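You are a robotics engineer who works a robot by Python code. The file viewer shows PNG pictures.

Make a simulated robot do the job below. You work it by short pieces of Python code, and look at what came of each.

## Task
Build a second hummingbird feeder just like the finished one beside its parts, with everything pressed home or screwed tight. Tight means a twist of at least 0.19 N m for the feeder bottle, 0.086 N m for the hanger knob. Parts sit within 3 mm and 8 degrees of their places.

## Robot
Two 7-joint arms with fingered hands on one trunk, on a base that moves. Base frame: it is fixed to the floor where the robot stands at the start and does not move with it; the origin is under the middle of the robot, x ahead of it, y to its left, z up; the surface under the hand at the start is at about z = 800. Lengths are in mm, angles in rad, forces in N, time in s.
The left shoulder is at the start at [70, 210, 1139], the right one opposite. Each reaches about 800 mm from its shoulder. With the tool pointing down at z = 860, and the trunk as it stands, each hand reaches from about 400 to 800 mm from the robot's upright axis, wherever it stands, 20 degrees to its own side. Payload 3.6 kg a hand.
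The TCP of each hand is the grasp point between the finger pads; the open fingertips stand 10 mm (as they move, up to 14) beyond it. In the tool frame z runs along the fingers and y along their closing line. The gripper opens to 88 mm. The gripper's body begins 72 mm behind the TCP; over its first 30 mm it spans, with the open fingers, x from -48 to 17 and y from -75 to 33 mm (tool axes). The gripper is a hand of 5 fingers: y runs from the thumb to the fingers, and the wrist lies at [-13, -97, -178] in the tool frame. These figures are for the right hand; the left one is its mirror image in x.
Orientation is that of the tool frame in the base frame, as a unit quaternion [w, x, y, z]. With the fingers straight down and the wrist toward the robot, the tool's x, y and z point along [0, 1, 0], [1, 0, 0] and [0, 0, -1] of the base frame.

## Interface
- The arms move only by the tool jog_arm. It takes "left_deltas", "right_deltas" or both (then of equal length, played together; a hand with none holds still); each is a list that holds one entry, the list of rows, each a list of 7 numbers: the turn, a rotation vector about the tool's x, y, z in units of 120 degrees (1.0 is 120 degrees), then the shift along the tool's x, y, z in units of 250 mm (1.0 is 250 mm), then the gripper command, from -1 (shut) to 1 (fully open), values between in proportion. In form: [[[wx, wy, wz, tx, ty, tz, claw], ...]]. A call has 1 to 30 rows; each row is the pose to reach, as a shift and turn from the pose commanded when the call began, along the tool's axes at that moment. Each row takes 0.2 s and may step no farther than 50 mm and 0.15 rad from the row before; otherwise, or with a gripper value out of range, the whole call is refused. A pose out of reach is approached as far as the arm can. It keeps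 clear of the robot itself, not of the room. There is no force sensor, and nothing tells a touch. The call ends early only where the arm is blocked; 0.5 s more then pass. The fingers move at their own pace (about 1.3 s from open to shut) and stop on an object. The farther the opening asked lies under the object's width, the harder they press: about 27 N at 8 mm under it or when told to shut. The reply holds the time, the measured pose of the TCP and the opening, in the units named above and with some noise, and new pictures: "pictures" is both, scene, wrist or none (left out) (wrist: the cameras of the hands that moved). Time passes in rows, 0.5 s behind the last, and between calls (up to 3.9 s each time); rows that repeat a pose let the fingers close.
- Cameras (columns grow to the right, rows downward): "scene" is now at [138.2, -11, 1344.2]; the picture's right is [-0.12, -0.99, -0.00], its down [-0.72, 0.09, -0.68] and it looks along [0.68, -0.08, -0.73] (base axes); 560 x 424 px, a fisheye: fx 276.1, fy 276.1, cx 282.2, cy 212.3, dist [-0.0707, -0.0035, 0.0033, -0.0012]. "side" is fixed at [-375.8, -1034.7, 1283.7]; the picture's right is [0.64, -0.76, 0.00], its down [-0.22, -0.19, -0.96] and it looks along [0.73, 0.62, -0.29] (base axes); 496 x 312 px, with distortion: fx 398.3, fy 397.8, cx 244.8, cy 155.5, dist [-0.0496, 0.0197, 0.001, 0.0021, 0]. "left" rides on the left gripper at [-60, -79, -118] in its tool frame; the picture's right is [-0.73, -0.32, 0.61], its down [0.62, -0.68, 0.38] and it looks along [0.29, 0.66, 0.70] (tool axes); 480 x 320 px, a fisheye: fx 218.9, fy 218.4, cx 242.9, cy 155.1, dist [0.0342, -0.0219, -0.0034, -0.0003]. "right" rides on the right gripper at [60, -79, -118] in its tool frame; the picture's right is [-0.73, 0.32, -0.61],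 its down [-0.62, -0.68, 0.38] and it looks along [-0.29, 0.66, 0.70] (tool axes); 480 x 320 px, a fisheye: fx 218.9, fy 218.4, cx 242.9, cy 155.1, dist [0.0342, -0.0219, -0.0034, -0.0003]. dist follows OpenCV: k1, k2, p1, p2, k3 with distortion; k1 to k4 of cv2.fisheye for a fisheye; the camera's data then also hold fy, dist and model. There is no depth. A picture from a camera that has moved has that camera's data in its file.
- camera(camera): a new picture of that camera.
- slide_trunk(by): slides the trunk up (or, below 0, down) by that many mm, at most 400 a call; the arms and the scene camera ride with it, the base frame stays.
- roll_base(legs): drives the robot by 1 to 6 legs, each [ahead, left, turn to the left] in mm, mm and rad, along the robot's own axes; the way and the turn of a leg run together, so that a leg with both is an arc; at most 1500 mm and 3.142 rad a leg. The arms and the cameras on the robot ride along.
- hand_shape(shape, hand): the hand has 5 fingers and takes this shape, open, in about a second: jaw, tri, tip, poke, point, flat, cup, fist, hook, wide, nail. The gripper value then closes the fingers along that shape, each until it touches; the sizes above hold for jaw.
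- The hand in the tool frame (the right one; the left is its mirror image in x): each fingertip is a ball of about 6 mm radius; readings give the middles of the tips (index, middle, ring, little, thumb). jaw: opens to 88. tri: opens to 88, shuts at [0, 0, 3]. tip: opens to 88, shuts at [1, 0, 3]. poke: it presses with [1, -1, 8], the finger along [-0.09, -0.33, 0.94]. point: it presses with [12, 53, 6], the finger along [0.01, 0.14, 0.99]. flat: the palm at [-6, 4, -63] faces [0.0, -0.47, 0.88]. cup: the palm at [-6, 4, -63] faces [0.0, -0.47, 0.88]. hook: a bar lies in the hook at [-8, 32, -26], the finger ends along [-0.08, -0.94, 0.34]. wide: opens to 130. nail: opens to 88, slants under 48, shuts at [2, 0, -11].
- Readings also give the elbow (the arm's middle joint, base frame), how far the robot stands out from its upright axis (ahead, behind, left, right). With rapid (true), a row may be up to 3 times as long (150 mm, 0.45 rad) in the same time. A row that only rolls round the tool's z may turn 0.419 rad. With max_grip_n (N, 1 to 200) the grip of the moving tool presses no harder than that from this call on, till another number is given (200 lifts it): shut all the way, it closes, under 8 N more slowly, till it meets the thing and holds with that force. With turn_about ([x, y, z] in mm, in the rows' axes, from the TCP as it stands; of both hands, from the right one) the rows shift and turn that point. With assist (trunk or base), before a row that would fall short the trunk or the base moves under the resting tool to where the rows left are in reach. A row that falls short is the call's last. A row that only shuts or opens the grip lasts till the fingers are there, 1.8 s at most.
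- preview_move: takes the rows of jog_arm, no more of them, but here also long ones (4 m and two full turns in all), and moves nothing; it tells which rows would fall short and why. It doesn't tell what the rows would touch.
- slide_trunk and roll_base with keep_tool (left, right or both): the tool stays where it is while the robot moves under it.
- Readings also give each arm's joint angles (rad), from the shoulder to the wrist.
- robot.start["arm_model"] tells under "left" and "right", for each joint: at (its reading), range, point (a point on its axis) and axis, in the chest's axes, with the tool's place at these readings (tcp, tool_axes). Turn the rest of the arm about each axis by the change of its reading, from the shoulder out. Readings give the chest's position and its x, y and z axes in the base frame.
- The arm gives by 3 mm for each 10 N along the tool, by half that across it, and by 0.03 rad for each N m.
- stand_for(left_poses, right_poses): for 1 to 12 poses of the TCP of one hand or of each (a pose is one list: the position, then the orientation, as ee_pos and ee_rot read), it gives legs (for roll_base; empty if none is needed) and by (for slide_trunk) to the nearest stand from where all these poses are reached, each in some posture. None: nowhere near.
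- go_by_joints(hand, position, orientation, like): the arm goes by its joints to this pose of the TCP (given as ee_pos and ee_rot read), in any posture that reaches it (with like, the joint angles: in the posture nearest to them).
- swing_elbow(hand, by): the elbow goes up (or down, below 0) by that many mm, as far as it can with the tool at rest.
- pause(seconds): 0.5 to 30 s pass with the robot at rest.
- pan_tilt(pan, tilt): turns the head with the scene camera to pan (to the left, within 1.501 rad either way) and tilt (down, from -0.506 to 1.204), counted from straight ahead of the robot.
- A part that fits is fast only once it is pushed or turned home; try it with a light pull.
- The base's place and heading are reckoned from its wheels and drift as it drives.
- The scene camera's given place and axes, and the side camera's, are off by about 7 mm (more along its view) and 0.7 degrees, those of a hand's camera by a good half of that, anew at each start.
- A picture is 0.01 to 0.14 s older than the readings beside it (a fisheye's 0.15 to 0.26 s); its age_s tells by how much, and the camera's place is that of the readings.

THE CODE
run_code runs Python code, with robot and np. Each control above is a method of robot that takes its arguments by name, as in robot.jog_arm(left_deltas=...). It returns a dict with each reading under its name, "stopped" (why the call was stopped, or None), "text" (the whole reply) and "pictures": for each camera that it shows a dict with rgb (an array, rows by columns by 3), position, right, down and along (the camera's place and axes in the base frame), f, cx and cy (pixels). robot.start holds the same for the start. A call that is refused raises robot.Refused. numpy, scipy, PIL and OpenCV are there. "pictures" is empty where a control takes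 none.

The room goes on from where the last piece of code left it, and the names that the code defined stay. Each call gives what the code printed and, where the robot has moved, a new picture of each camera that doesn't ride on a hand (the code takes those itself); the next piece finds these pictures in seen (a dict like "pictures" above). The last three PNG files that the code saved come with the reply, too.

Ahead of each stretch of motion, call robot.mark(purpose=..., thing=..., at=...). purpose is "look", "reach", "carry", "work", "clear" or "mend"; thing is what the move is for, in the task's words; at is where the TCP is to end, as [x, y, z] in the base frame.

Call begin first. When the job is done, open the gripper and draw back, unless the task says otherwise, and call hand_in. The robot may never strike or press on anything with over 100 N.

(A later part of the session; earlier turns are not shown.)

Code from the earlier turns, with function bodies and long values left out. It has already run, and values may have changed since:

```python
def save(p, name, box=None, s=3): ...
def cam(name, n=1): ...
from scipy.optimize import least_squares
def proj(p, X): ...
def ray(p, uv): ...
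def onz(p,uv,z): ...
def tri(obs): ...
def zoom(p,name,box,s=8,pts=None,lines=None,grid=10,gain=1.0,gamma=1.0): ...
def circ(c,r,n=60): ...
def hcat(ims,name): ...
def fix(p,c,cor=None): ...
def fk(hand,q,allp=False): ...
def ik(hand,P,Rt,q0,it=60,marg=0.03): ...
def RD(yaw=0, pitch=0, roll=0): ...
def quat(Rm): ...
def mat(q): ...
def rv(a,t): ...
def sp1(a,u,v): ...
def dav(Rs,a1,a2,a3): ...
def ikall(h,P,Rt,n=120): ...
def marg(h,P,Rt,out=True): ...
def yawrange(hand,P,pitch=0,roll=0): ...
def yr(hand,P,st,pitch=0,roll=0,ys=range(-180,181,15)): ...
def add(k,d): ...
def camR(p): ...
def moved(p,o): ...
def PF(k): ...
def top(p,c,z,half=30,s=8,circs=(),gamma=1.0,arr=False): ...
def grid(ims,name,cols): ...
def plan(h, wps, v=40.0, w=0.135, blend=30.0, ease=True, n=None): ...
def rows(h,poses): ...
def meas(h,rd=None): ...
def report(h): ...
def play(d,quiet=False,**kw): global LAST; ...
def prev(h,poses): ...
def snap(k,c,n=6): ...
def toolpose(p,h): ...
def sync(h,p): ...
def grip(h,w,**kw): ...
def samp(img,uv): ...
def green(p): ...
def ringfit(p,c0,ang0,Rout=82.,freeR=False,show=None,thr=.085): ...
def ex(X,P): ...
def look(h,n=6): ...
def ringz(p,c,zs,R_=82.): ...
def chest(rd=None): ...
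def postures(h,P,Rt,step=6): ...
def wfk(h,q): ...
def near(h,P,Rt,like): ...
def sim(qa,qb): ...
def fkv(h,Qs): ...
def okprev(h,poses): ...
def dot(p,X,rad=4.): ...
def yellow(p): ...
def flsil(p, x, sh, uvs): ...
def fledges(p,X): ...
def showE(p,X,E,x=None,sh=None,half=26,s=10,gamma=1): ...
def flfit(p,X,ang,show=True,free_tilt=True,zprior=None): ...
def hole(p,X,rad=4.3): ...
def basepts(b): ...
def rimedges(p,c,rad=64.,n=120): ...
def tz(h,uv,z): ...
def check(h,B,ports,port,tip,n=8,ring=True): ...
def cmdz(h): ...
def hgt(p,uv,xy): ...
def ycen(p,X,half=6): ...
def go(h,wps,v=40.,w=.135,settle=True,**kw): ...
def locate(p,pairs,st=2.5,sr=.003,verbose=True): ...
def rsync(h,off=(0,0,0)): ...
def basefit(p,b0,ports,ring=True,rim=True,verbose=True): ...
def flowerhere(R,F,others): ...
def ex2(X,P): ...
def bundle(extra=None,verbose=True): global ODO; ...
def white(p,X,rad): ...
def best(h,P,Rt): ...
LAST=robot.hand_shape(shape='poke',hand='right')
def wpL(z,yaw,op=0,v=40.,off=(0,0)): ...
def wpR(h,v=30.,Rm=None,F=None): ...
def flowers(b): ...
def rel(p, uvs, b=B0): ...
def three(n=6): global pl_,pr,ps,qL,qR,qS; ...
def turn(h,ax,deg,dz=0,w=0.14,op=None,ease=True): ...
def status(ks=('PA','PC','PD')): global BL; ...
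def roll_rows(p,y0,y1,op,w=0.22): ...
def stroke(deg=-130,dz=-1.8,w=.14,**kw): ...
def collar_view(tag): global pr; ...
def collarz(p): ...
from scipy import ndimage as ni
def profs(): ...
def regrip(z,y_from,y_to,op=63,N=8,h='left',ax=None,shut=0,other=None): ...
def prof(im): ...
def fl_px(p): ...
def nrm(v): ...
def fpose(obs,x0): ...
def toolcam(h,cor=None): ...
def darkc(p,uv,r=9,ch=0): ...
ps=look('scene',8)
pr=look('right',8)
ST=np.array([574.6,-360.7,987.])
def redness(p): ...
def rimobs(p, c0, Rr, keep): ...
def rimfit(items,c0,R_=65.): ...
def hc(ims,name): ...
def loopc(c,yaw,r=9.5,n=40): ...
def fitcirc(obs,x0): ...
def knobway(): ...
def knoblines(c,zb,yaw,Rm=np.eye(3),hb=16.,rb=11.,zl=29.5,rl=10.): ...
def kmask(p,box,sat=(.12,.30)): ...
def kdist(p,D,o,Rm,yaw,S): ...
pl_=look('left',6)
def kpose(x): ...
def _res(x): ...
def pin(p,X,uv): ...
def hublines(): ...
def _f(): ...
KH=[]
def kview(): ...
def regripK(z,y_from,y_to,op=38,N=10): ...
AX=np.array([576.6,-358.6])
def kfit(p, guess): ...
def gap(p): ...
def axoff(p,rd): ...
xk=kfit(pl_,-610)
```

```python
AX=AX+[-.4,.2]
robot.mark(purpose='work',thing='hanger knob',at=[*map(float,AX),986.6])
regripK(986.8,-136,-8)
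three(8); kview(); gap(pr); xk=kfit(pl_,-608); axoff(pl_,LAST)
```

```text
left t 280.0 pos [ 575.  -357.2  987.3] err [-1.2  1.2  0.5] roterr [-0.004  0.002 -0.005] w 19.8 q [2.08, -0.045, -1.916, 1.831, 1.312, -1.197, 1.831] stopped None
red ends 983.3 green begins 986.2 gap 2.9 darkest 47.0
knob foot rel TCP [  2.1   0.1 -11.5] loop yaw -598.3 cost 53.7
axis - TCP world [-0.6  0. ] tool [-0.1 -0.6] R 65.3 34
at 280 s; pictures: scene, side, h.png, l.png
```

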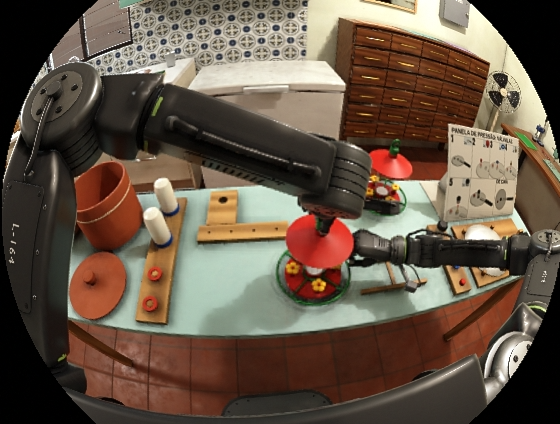

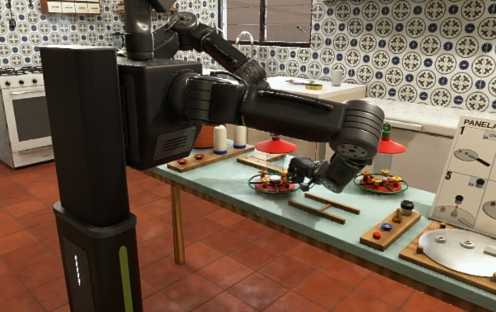

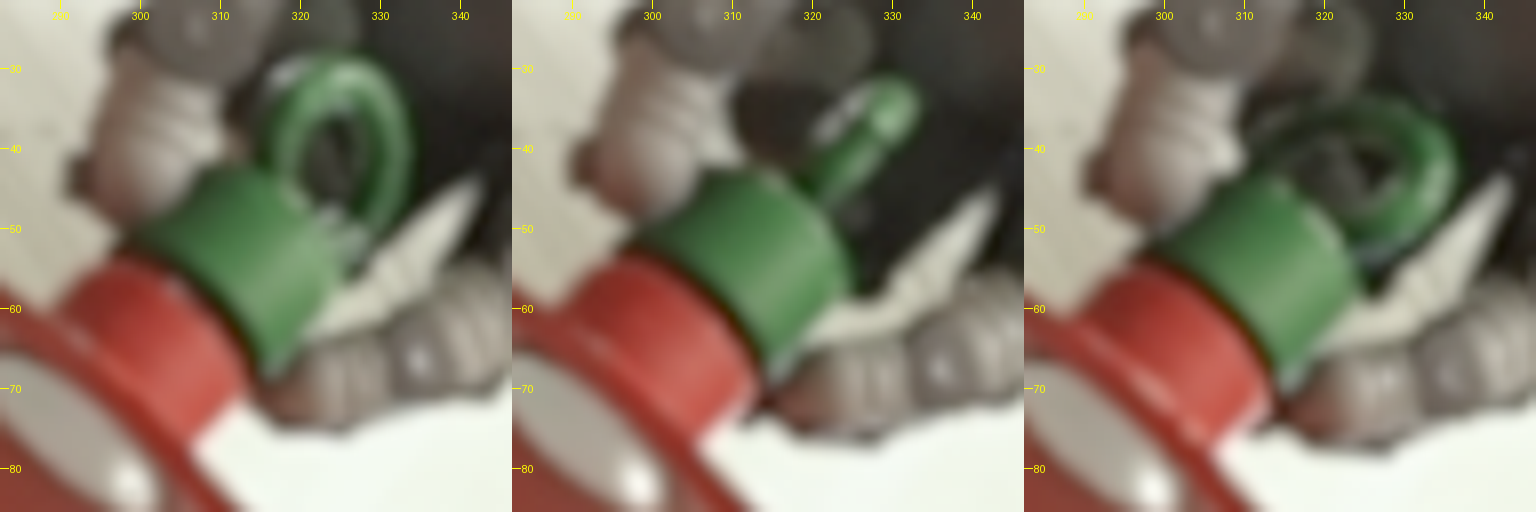

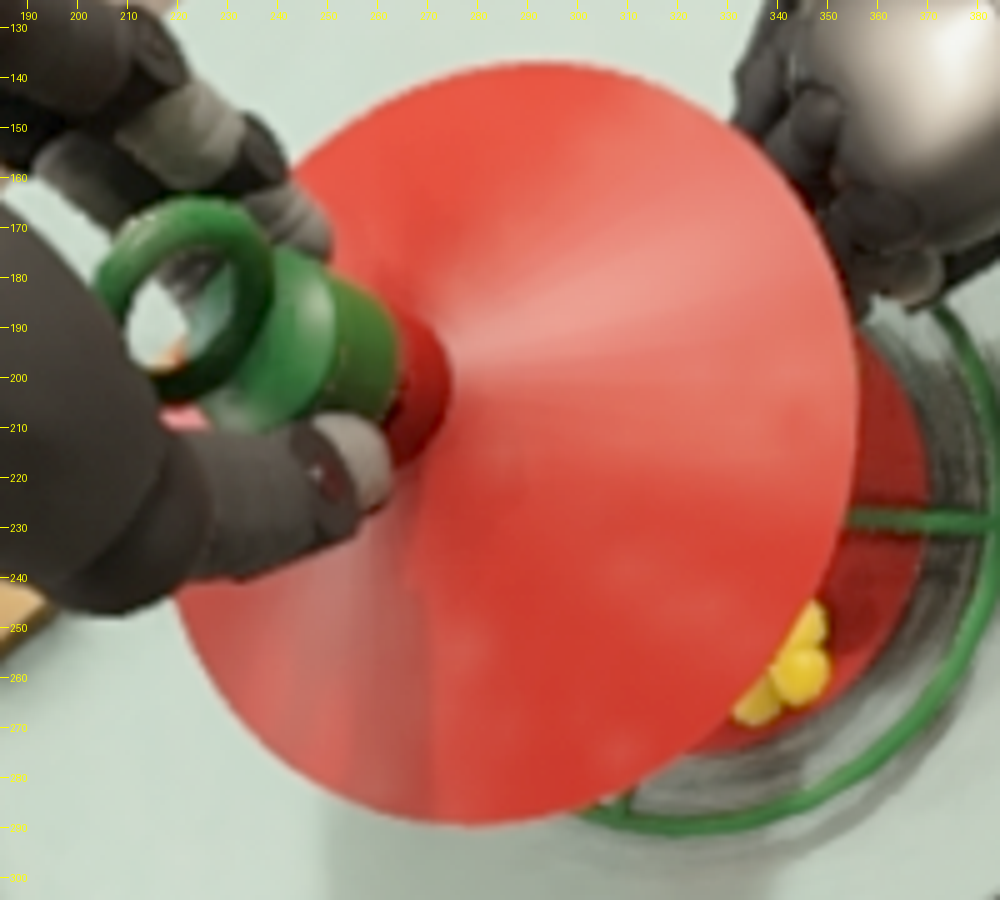

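```python
def halfstrokes(y0,press=2.0):
    # returns True when the loop stayed with the hand for the whole stroke
    ref=y0
    for i in range(2):
        pl=turn('left',AX,-64,-0.35)
        if i==0: pl=[(p-[0,0,press*min(1,(j+1)/2)],Rm,g) for j,(p,Rm,g) in enumerate(pl)]
        assert okprev('left',pl); play({'left':pl})
        three(4); xk=kfit(pl_,ref-64); lag=xk[3]-(ref-64); print('lag',round(lag,1),LAST['left_fingertips'][0],LAST['left_fingertips'][4]); ref=xk[3]
        if lag>14: return False,ref
    return True,ref
robot.mark(purpose='work',thing='hanger knob',at=[*map(float,AX),985.])
ok,KYAW=halfstrokes(-601)
if ok:
    regripK(986.3,-136,-8); three(8); gap(pr); KYAW=kfit(pl_,KYAW)[3]; axoff(pl_,LAST)
kview(); print(ok,KYAW); report('right')
```

```text
left t 282.6 pos [ 574.8 -358.1  984.8] err [-1.4  0.3  0.4] roterr [-0.001 -0.004 -0.005] w 20.1 q [1.908, 0.213, -1.855, 1.784, 1.639, -0.681, 0.347] stopped None
knob foot rel TCP [  3.8  -2.4 -11.9] loop yaw -668.2 cost 42.4
lag -3.2 [-7.4, 14.2, 3.6] [0.2, -16.2, 2.0]
left t 285.0 pos [ 574.7 -358.1  984.3] err [-1.5  0.3  0.2] roterr [-0.006  0.002 -0.001] w 20.1 q [1.667, 0.033, -1.634, 1.232, 2.299, -1.312, -1.272] stopped None
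knob foot rel TCP [ 0.7 -1.  -8. ] loop yaw -733.8 cost 18.2
lag -1.6 [-7.4, 14.2, 3.6] [0.5, -16.5, 1.7]
left t 290.2 pos [ 574.2 -358.1  986. ] err [-2.   0.3 -0.3] roterr [-0.003  0.     0.002] w 18.6 q [2.089, -0.054, -1.923, 1.826, 1.323, -1.19, 1.838] stopped None
red ends 983.1 green begins 985.6 gap 2.5 darkest 73.0
knob foot rel TCP [  2.4   0.9 -10.9] loop yaw -738.7 cost 38.2
axis - TCP world [-0.6  0.9] tool [ 0.8 -0.7] R 65.1 34
True -738.6535587313567
right t 290.2 pos [ 574.7 -411.6  851.8] err [-1.6 -1.7  1.9] roterr [ 0.007 -0.001  0.   ] w 0.0 q [1.36, 1.246, -2.066, 1.84, 0.356, 0.648, 0.703] stopped None
at 290 s; pictures: scene, side, h.png, l.png
```

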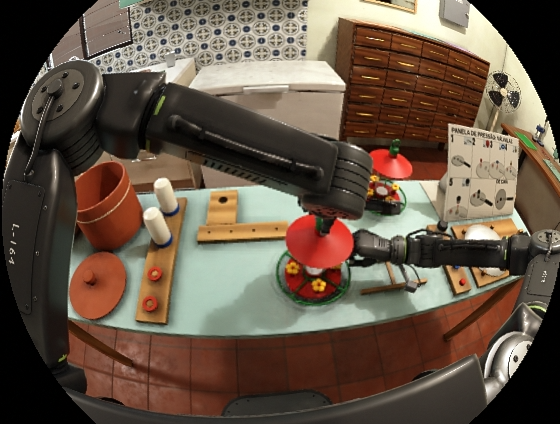

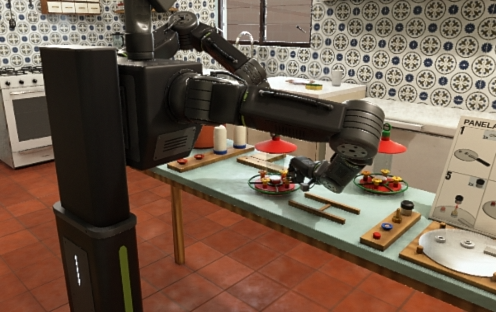

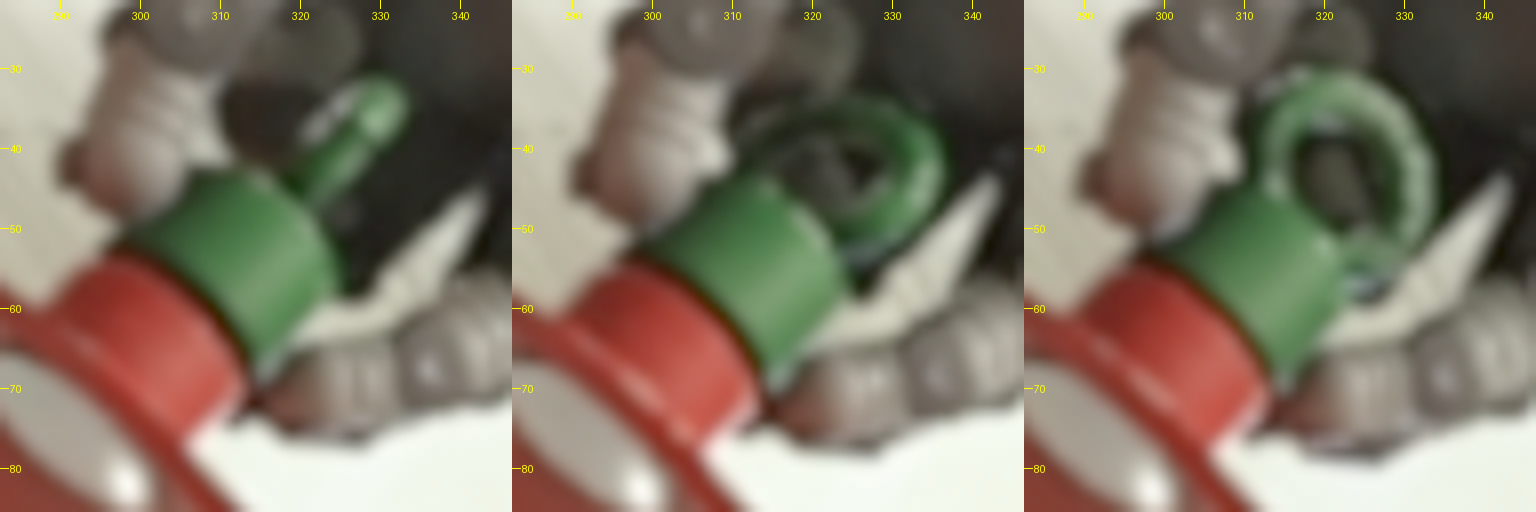

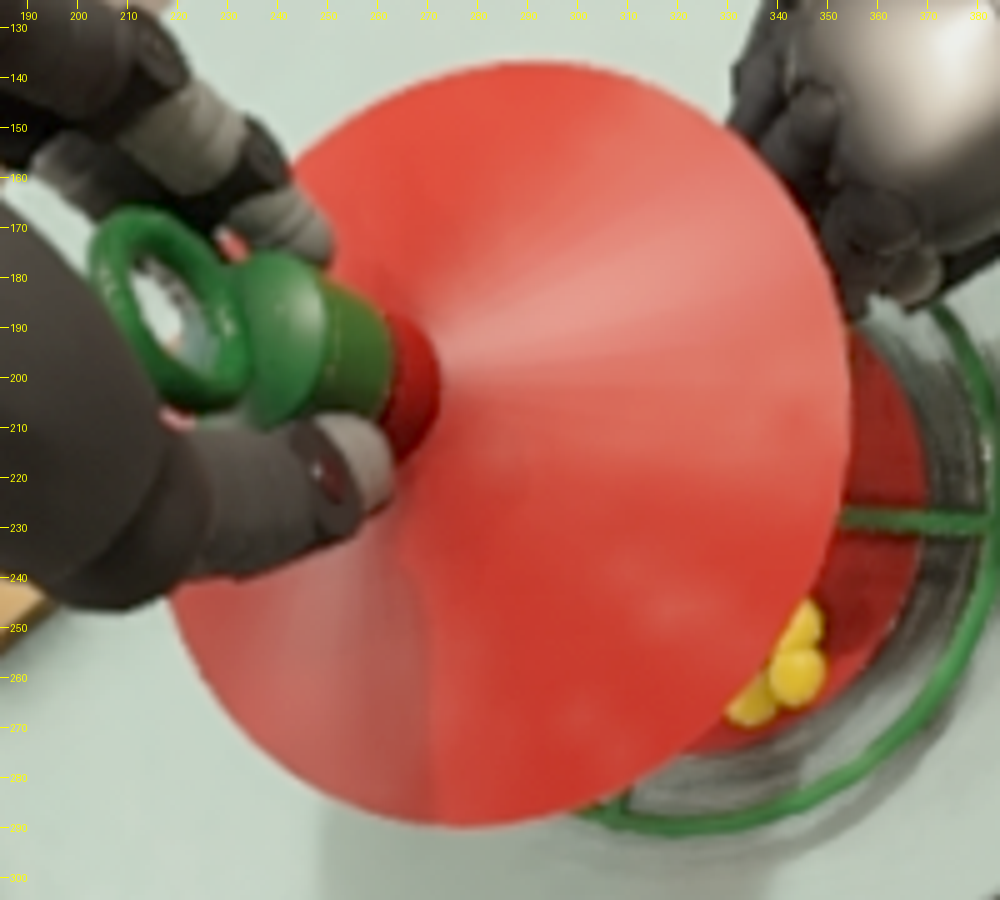

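```python
robot.mark(purpose='work',thing='hanger knob',at=[*map(float,AX),984.])
ok,KYAW=halfstrokes(-736,press=1.5); report('right')
if ok:
    regripK(985.8,-136,-8); three(8); gap(pr); KYAW=kfit(pl_,KYAW)[3]; axoff(pl_,LAST)
kview(); print(ok,KYAW); report('right')
```

```text
left t 292.8 pos [ 574.6 -357.7  986.2] err [-1.6  0.7  1.8] roterr [ 0.     0.    -0.001] w 16.4 q [1.871, 0.222, -1.817, 1.784, 1.607, -0.719, 0.356] stopped None
knob foot rel TCP [ 11.8  -7.3 -19.5] loop yaw -802.9 cost 44.6
lag -2.9 [-6.8, 12.5, 2.9] [-0.6, -15.0, 3.2]
left t 295.3 pos [ 573.1 -358.2  984.8] err [-3.1  0.2  0.7] roterr [ 0.003  0.003 -0.003] w 16.9 q [1.667, 0.026, -1.627, 1.223, 2.293, -1.33, -1.267] stopped None
knob foot rel TCP [ 2.7 -0.3 -7. ] loop yaw -874.8 cost 17.5
lag -7.9 [-6.8, 12.5, 2.9] [-0.6, -15.0, 3.2]
right t 295.3 pos [ 574.4 -411.8  851.6] err [-1.9 -1.9  1.7] roterr [ 0.007 -0.001  0.   ] w 0.0 q [1.367, 1.251, -2.068, 1.845, 0.351, 0.646, 0.71] stopped None
left t 300.1 pos [ 574.9 -358.3  985.1] err [-1.3  0.1 -0.7] roterr [-0.004 -0.001 -0.   ] w 19.3 q [2.096, -0.054, -1.929, 1.829, 1.325, -1.183, 1.84] stopped None
red ends 982.9 green begins 985.3 gap 2.4 darkest 99.0
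knob foot rel TCP [  3.6   0.5 -11.8] loop yaw -856.8 cost 27.7
axis - TCP world [-0.1  0.1] tool [ 0.  -0.1] R 65.1 35
True -856.8304757933422
right t 300.1 pos [ 574.6 -411.7  851.8] err [-1.7 -1.8  1.9] roterr [ 0.007 -0.001  0.   ] w 0.0 q [1.365, 1.25, -2.066, 1.843, 0.353, 0.646, 0.709] stopped None
at 300 s; pictures: scene, side, h.png, l.png
```

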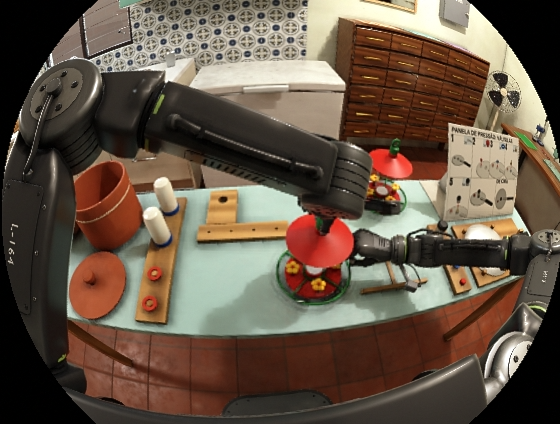

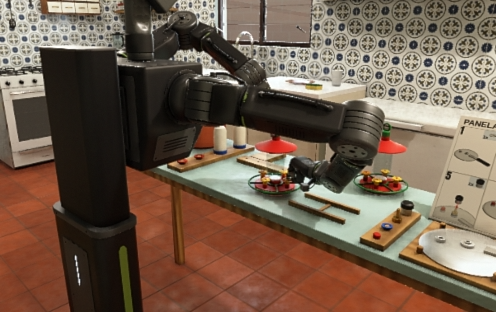

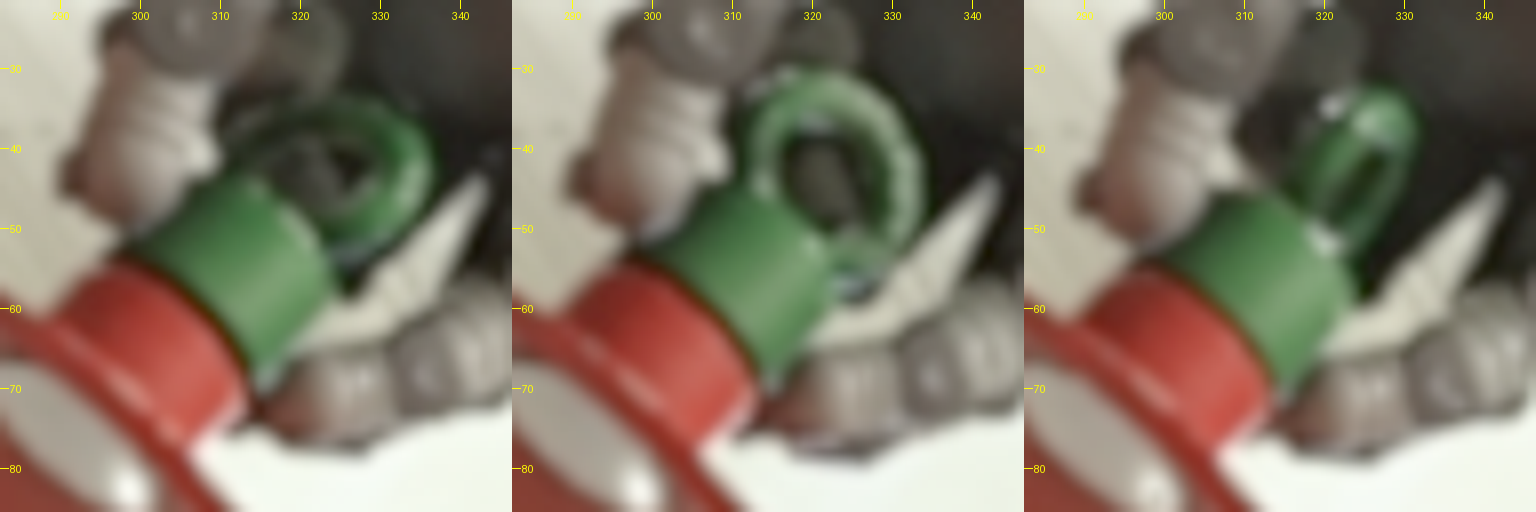

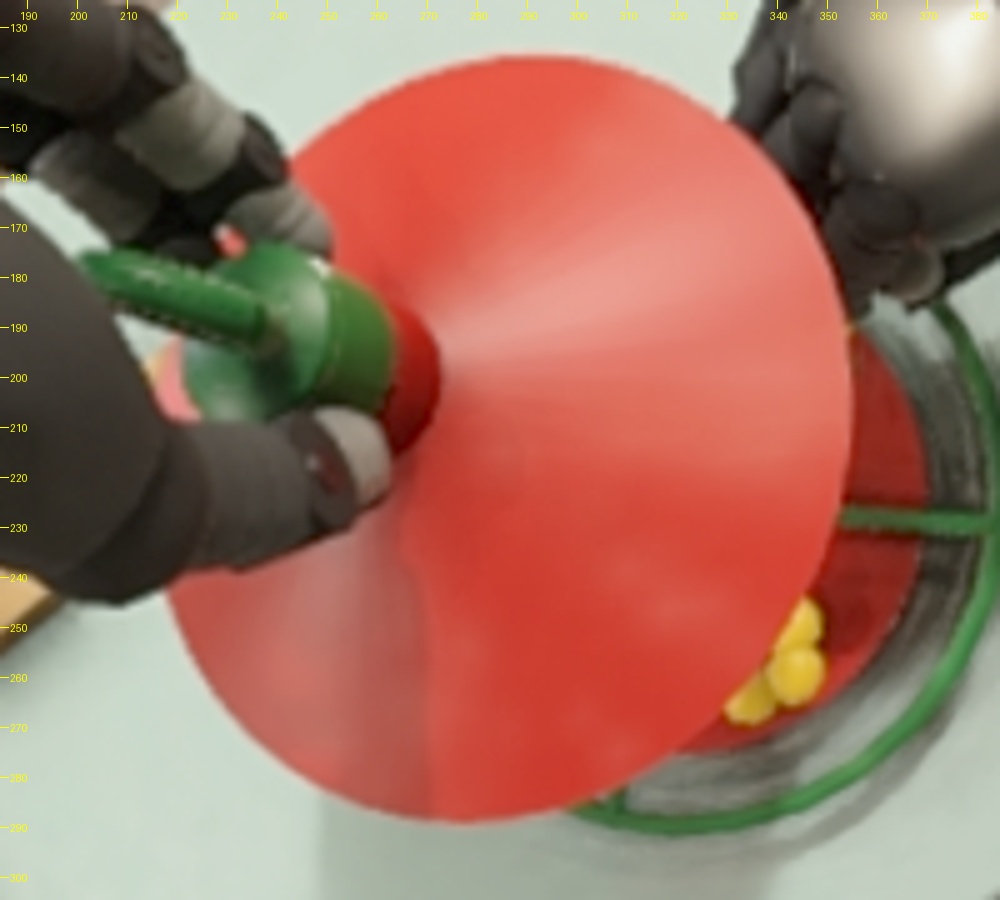

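```python
def kfit(p,guess,rd=None,show=False):
    rd=rd or LAST
    PL,RL=toolpose(p,'left'); z=941.8+PL[2]-rd['left_ee_pos'][2]
    E=rimobs(p,np.r_[PL[:2],z],65,lambda uv:True); X=onz(p,E,z)[:,:2]
    c_=least_squares(lambda x:np.hypot(*(X-x[:2]).T)-65.2,PL[:2],loss='soft_l1',f_scale=.3).x
    box=(196,152,276,216)
    im,s_,UVs=kmask(p,box); D_=ray(p,UVs); gm=np.clip((s_-.06)/.14,0,1).ravel()
    valid=(UVs[:,1]<206)&(UVs[:,0]>202+np.maximum(0,UVs[:,1]-180)*.58)
    D_=D_[valid]; gm=gm[valid]; out=[]; x0=np.r_[c_,z+35.5]
    def r(x):
        d=kdist(p,D_,x[:3],np.eye(3),x[3],[11.6,15.5,10.6,2.8,29.6])
        return np.r_[1/(1+np.exp(np.clip(d/.4,-30,30)))-gm,(x[:3]-x0)*[1.2,1.2,.6]]
    for g in (guess-20,guess,guess+20,guess+45):
        s=least_squares(r,[*x0,g],x_scale=[1,1,1,5]); out.append((s.cost,s.x))
    cst,x=min(out,key=lambda t:t[0]); print('foot-axis',(x[:3]-x0).round(1),'loop yaw',x[3].round(1),'cost',round(cst,1))
    if show: return x,zoom(p,None,(190,150,280,225),6,gamma=.6,lines=[x[:3]+L for L in knoblines(np.zeros(3),0,x[3],hb=15.5,rb=11.6,zl=29.6,rl=10.6)])
    return x
for k,g in zip(KH[2:],(-215,-345,-475,-603,-733,-862)): kfit(k['l'],g,k['rd'])
```

```text
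foot-axis [1.  0.1 1.8] loop yaw -224.2 cost 51.8
foot-axis [ 0.8 -0.6  1.9] loop yaw -352.9 cost 45.3
foot-axis [ 0.9 -0.1  0.6] loop yaw -480.8 cost 43.0
foot-axis [ 0.8 -0.3  0.4] loop yaw -610.1 cost 71.3
foot-axis [ 1.2 -0.3 -0.6] loop yaw -739.6 cost 43.7
foot-axis [ 1.7 -0.4 -1.5] loop yaw -863.6 cost 45.5
at 300 s; pictures: none, as the robot has not moved
```

```python
def part(deg,dz,ref,**kw):
    pl=turn('left',AX,deg,dz,w=.12); assert okprev('left',pl); play({'left':pl},**kw); report('right')
    three(6); x,im=kfit(pl_,ref+deg,show=True); print('lag',round(x[3]-ref-deg,1),LAST['left_fingertips'][:2],LAST['left_fingertips'][4])
    hc([im,zoom(pr,None,(283,22,347,86),7,gamma=.6),zoom(ps,None,(270,190,370,310),4,gamma=.7)],'h.png'); return x[3]
robot.mark(purpose='work',thing='hanger knob',at=[*map(float,AX),984.])
KYAW=part(-50,-1.5,-863.6)
```

```text
left t 302.6 pos [ 575.3 -357.9  984.8] err [-0.9  0.5  0.5] roterr [0.002 0.001 0.003] w 16.7 q [1.939, 0.19, -1.871, 1.85, 1.391, -0.754, 0.815] stopped None
right t 302.6 pos [ 574.7 -411.7  851.8] err [-1.6 -1.8  1.9] roterr [ 0.006 -0.003 -0.005] w 0.0 q [1.358, 1.246, -2.066, 1.836, 0.358, 0.651, 0.702] stopped None
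foot-axis [ 2.4 -0.9 -2.4] loop yaw -911.7 cost 119.6
lag 1.9 [[-8.2, 14.2, 2.8], [8.2, 13.9, 3.3]] [-0.8, -15.5, 3.3]
at 303 s; pictures: scene, side, h.png
```

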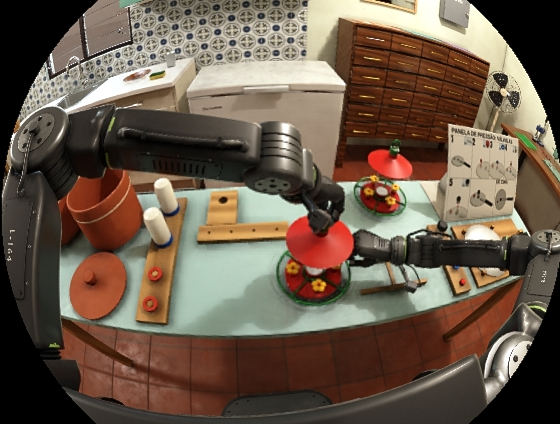

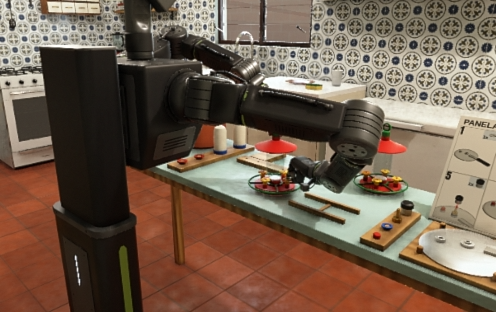

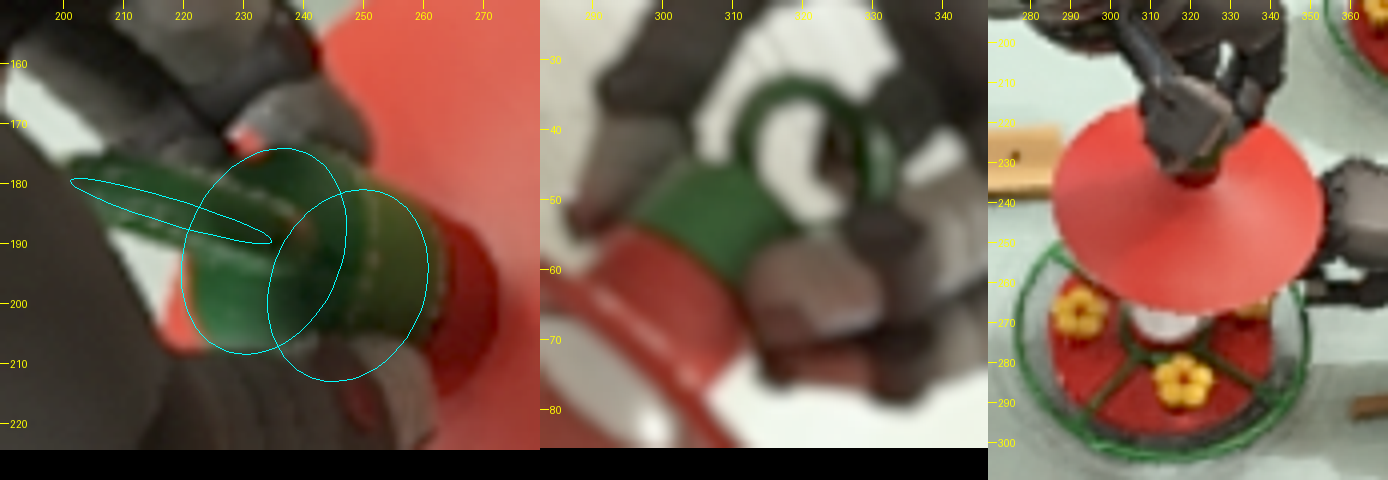

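```python
KYAW=part(-40,-0.4,KYAW)
```

```text
left t 304.8 pos [ 573.9 -357.2  985. ] err [-2.3  1.2  1.1] roterr [-0.002 -0.004 -0.003] w 17.8 q [1.682, 0.213, -1.634, 1.602, 1.922, -0.92, -0.421] stopped None
right t 304.8 pos [ 574.6 -411.5  851.8] err [-1.7 -1.6  1.9] roterr [ 0.006 -0.003 -0.005] w 0.0 q [1.358, 1.246, -2.066, 1.838, 0.358, 0.649, 0.702] stopped None
foot-axis [ 0.6 -1.6 -2.7] loop yaw -950.1 cost 112.9
lag 1.6 [[-7.7, 13.7, 3.4], [8.2, 13.9, 3.3]] [-0.4, -15.7, 2.8]
at 305 s; pictures: scene, side, h.png
```

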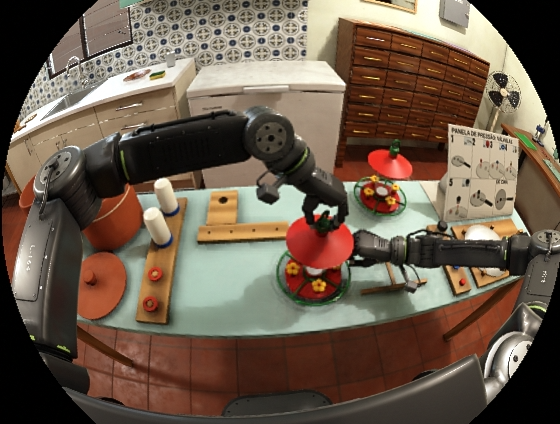

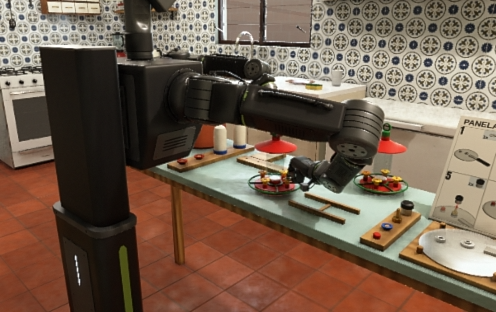

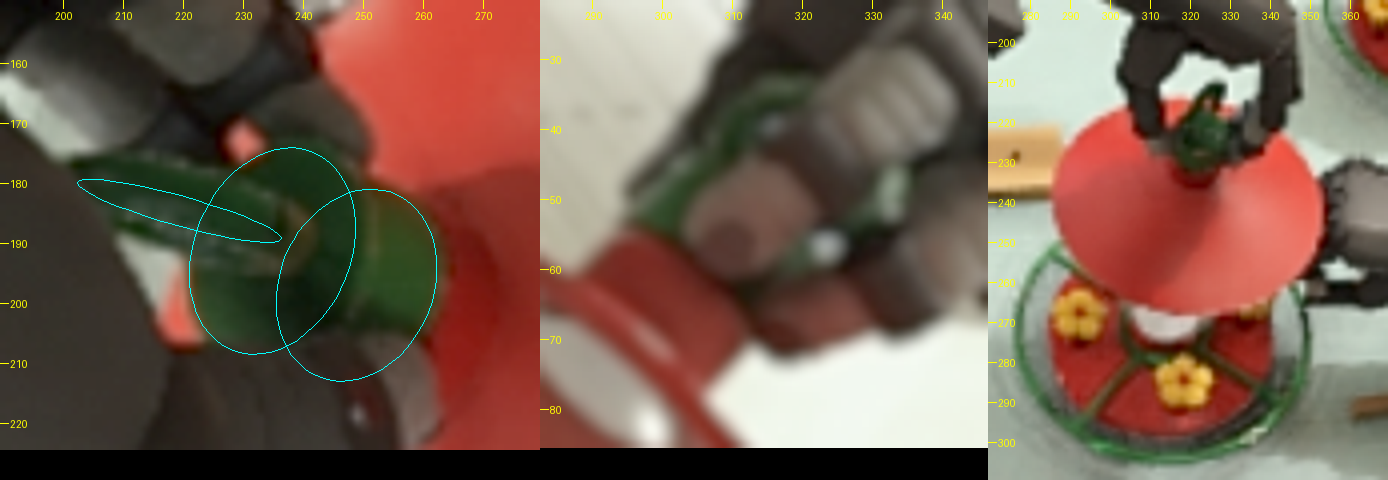

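```python
KYAW=part(-38,-0.3,KYAW)
```

```text
left t 306.9 pos [ 573.7 -357.6  984.8] err [-2.5  0.8  1.2] roterr [-0.004  0.002 -0.003] w 17.5 q [1.665, 0.031, -1.621, 1.23, 2.286, -1.326, -1.264] stopped None
right t 306.9 pos [ 574.5 -411.5  851.8] err [-1.8 -1.6  1.9] roterr [ 0.006 -0.004 -0.003] w 0.0 q [1.37, 1.253, -2.068, 1.848, 0.349, 0.644, 0.712] stopped None
foot-axis [-0.5 -1.7 -3. ] loop yaw -989.2 cost 81.5
lag -1.1 [[-7.7, 13.7, 3.4], [6.8, 14.0, 3.4]] [-0.4, -15.7, 2.8]
at 307 s; pictures: scene, side, h.png
```

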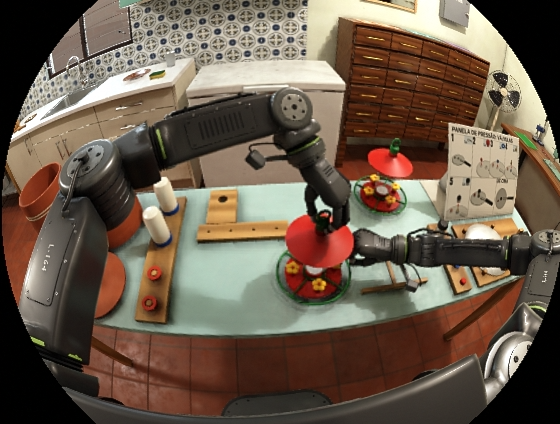

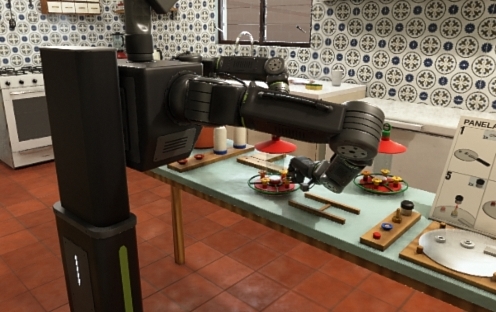

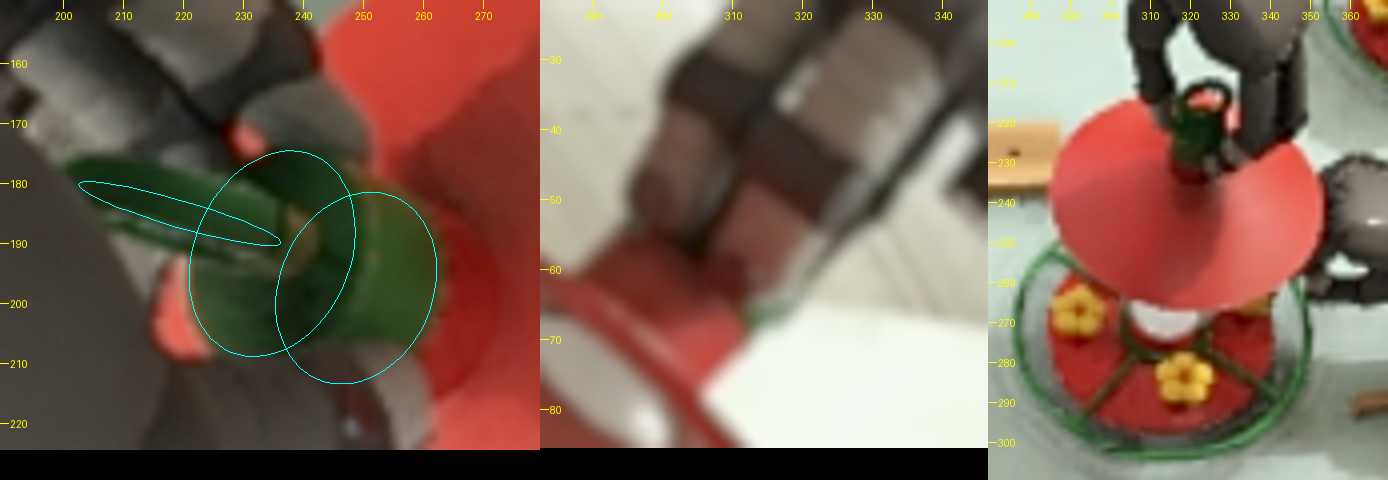

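```python
robot.mark(purpose='work',thing='hanger knob',at=[*map(float,AX),984.8])
regripK(984.8,-136,-8); three(8); gap(pr); KYAW=kfit(pl_,KYAW)[3]; axoff(pl_,LAST); kview()
```

```text
left t 311.8 pos [ 573.7 -357.6  985.4] err [-2.5  0.8  0.6] roterr [-0.003  0.     0.001] w 15.0 q [2.054, -0.042, -1.901, 1.829, 1.293, -1.223, 1.831] stopped None
red ends 982.8 green begins 985.1 gap 2.3 darkest 137.0
foot-axis [ 0.3 -0.7 -1.4] loop yaw -984.6 cost 53.6
axis - TCP world [-0.7  0.8] tool [ 0.7 -0.8] R 65.7 32
at 312 s; pictures: scene, side, h.png, l.png
```

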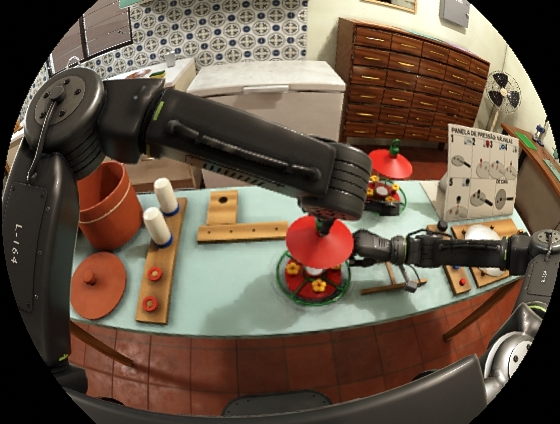

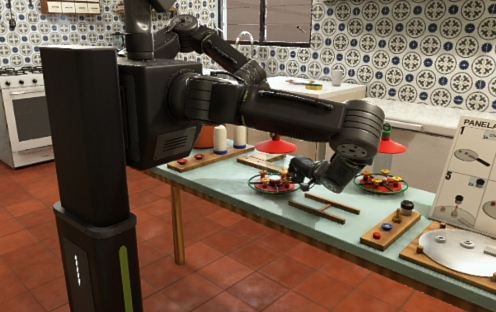

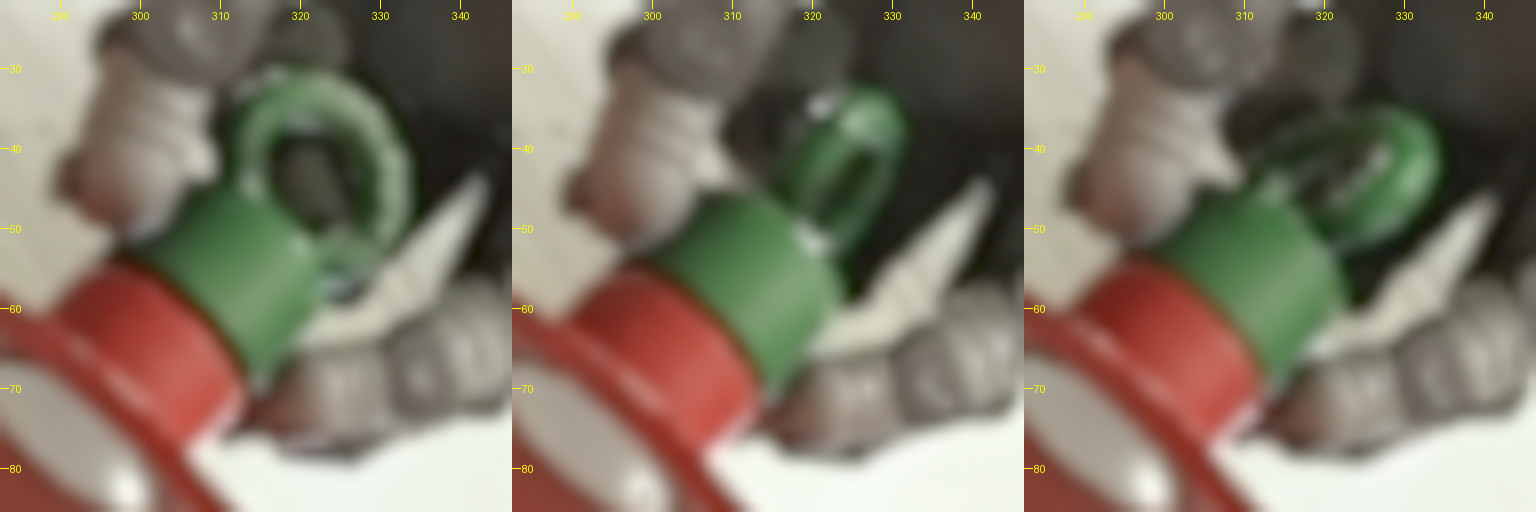

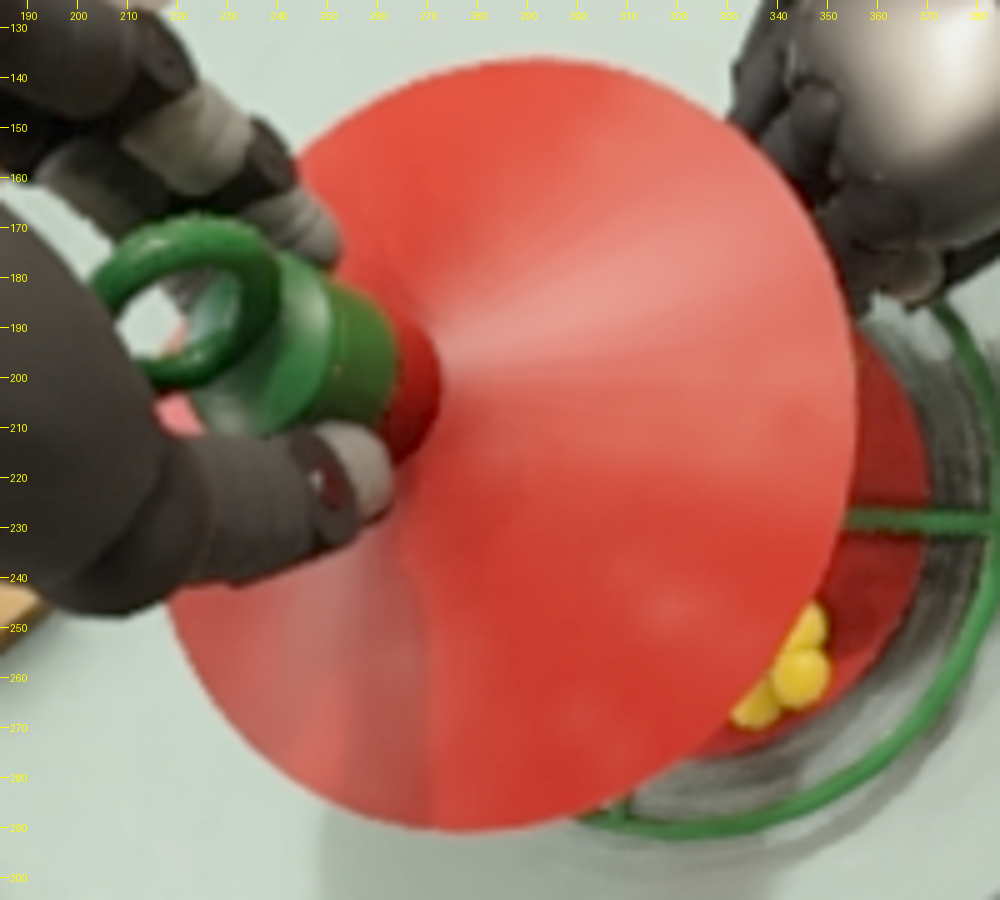

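```python
def _f():
    global KYAW
    pl=turn('left',AX,-40,0,w=.1); pl=[(p-[0,0,1.8*min(1,(j+1)/2)],Rm,g) for j,(p,Rm,g) in enumerate(pl)]
    assert okprev('left',pl); robot.mark(purpose='work',thing='hanger knob',at=[float(v) for v in pl[-1][0]])
    play({'left':pl}); report('right')
    three(6); x,im=kfit(pl_,KYAW-30,show=True); print('turned',round(x[3]-KYAW,1),LAST['left_fingertips'][:2],LAST['left_fingertips'][4]); KYAW=x[3]
    hc([im,zoom(pr,None,(283,22,347,86),7,gamma=.6),zoom(ps,None,(270,190,370,310),4,gamma=.7)],'h.png')
_f()
zoom(pr,'r.png',(70,10,350,290),3,gamma=.7,grid=20)
```

```text
left t 314.1 pos [ 574.7 -357.5  984.6] err [-1.5  0.9  1.6] roterr [-0.002 -0.001  0.001] w 14.9 q [1.979, 0.152, -1.897, 1.876, 1.292, -0.815, 1.091] stopped None
right t 314.1 pos [ 574.6 -411.5  851.8] err [-1.7 -1.6  1.9] roterr [ 0.006 -0.004 -0.003] w 0.0 q [1.358, 1.246, -2.066, 1.838, 0.358, 0.649, 0.702] stopped None
foot-axis [ 1.6 -0.1 -2.2] loop yaw -1024.9 cost 109.7
turned -40.3 [[-8.3, 12.2, 4.2], [7.8, 13.4, 3.1]] [1.4, -16.3, 3.7]
at 314 s; pictures: scene, side, h.png, r.png
```

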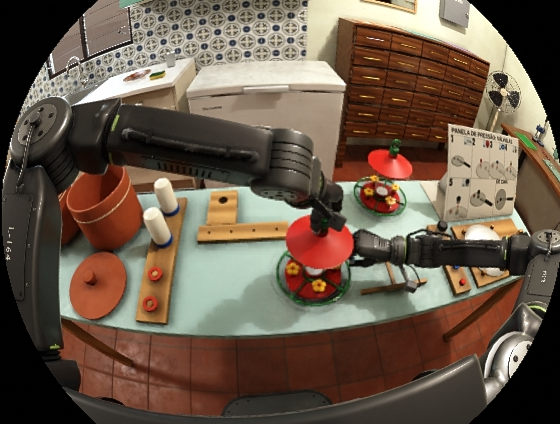

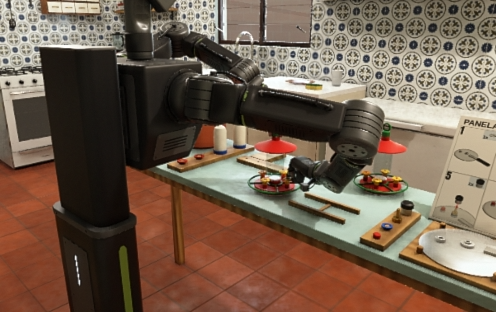

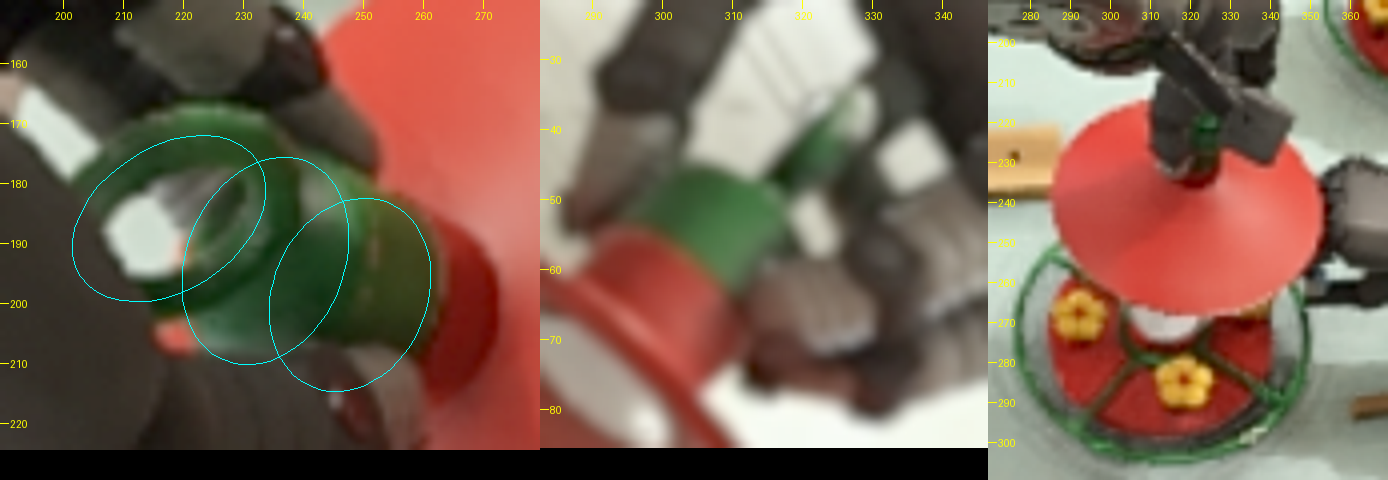

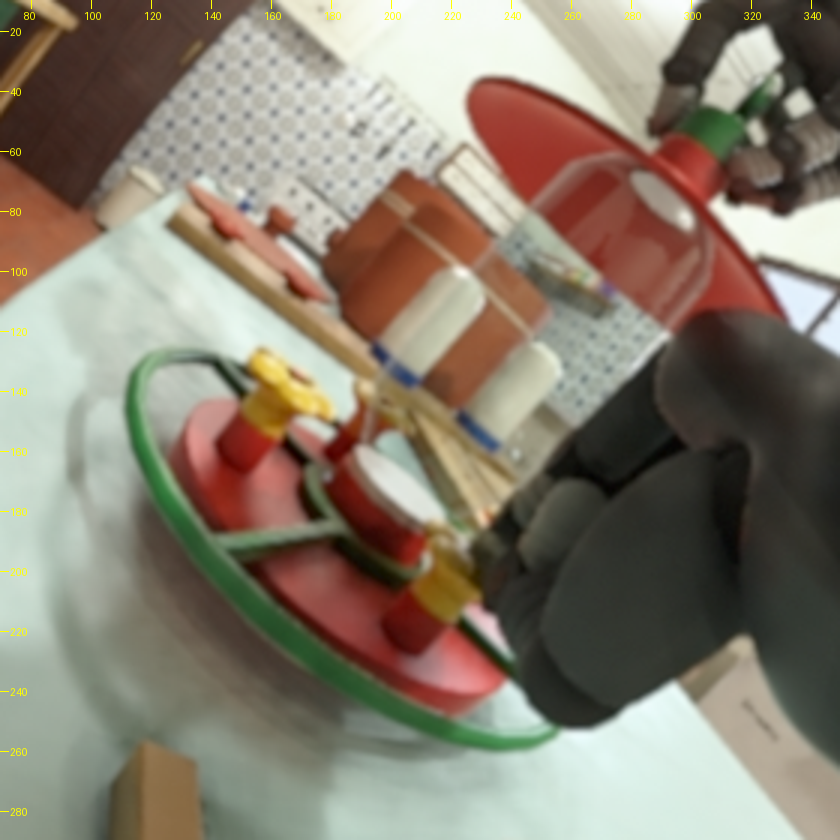

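```python
KYAW=part(-44,-0.2,KYAW)
```

```text
left t 316.3 pos [ 575.3 -357.4  983.4] err [-0.9  1.   0.6] roterr [-0.002  0.002 -0.001] w 15.0 q [1.752, 0.222, -1.709, 1.648, 1.906, -0.831, -0.274] stopped None
right t 316.3 pos [ 574.5 -411.6  851.8] err [-1.8 -1.7  1.9] roterr [ 0.006 -0.004 -0.003] w 0.0 q [1.367, 1.251, -2.068, 1.843, 0.353, 0.646, 0.709] stopped None
foot-axis [ 1.1 -0.  -2.3] loop yaw -1070.7 cost 67.7
lag -1.8 [[-8.3, 12.2, 4.2], [7.8, 13.4, 3.1]] [1.4, -16.3, 3.7]
at 316 s; pictures: scene, side, h.png
```

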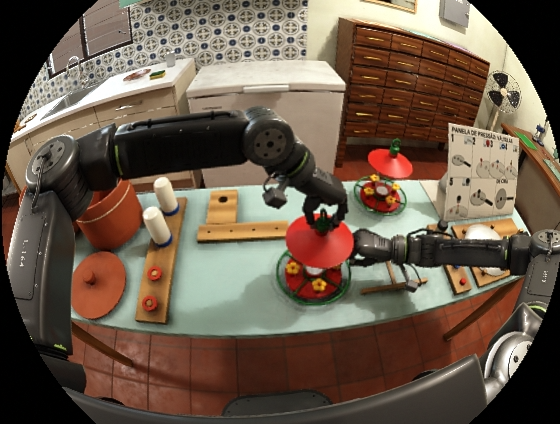

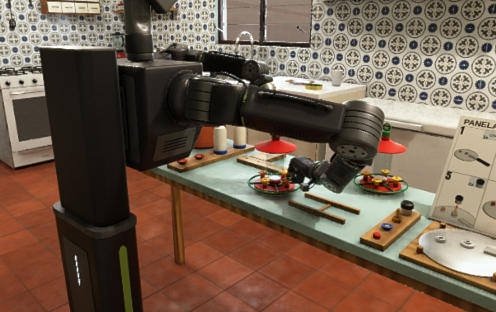

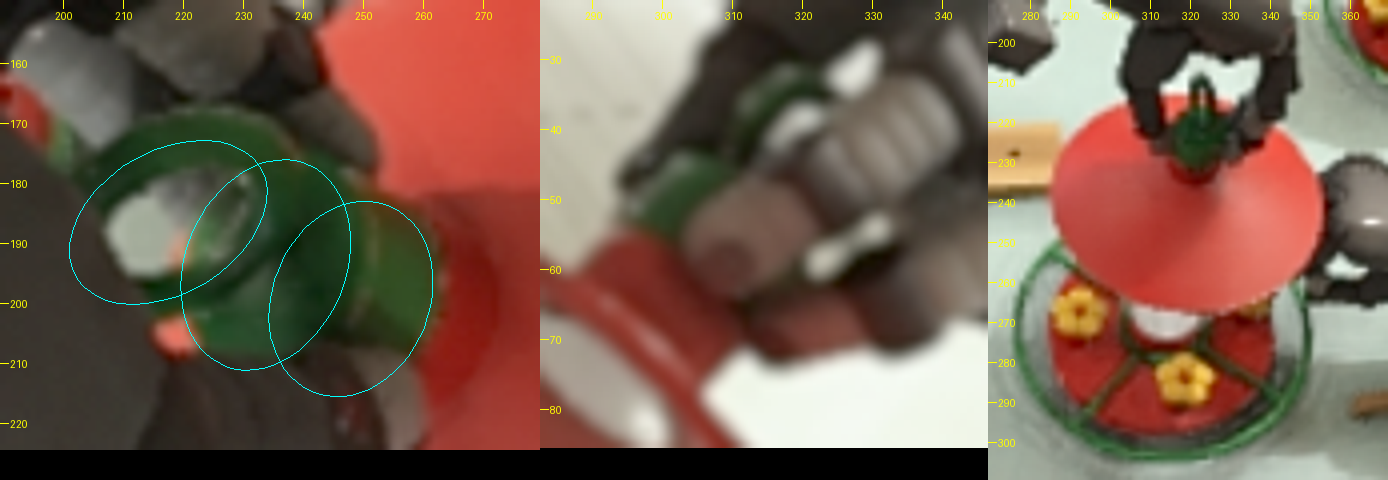

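```python
KYAW=part(-44,-0.2,KYAW)
```

```text
left t 318.4 pos [ 575.8 -357.6  983.3] err [-0.4  0.8  0.7] roterr [-0.002  0.005  0.004] w 15.0 q [1.662, 0.03, -1.632, 1.225, 2.293, -1.318, -1.269] stopped None
right t 318.4 pos [ 574.4 -411.5  851.8] err [-1.9 -1.6  1.9] roterr [ 0.008 -0.004 -0.003] w 0.0 q [1.36, 1.246, -2.066, 1.84, 0.356, 0.648, 0.702] stopped None
foot-axis [ 0.9 -0.7 -2.6] loop yaw -1108.1 cost 77.6
lag 6.6 [[-8.3, 12.2, 4.2], [7.8, 13.4, 3.1]] [-0.1, -15.6, 2.2]
at 318 s; pictures: scene, side, h.png
```

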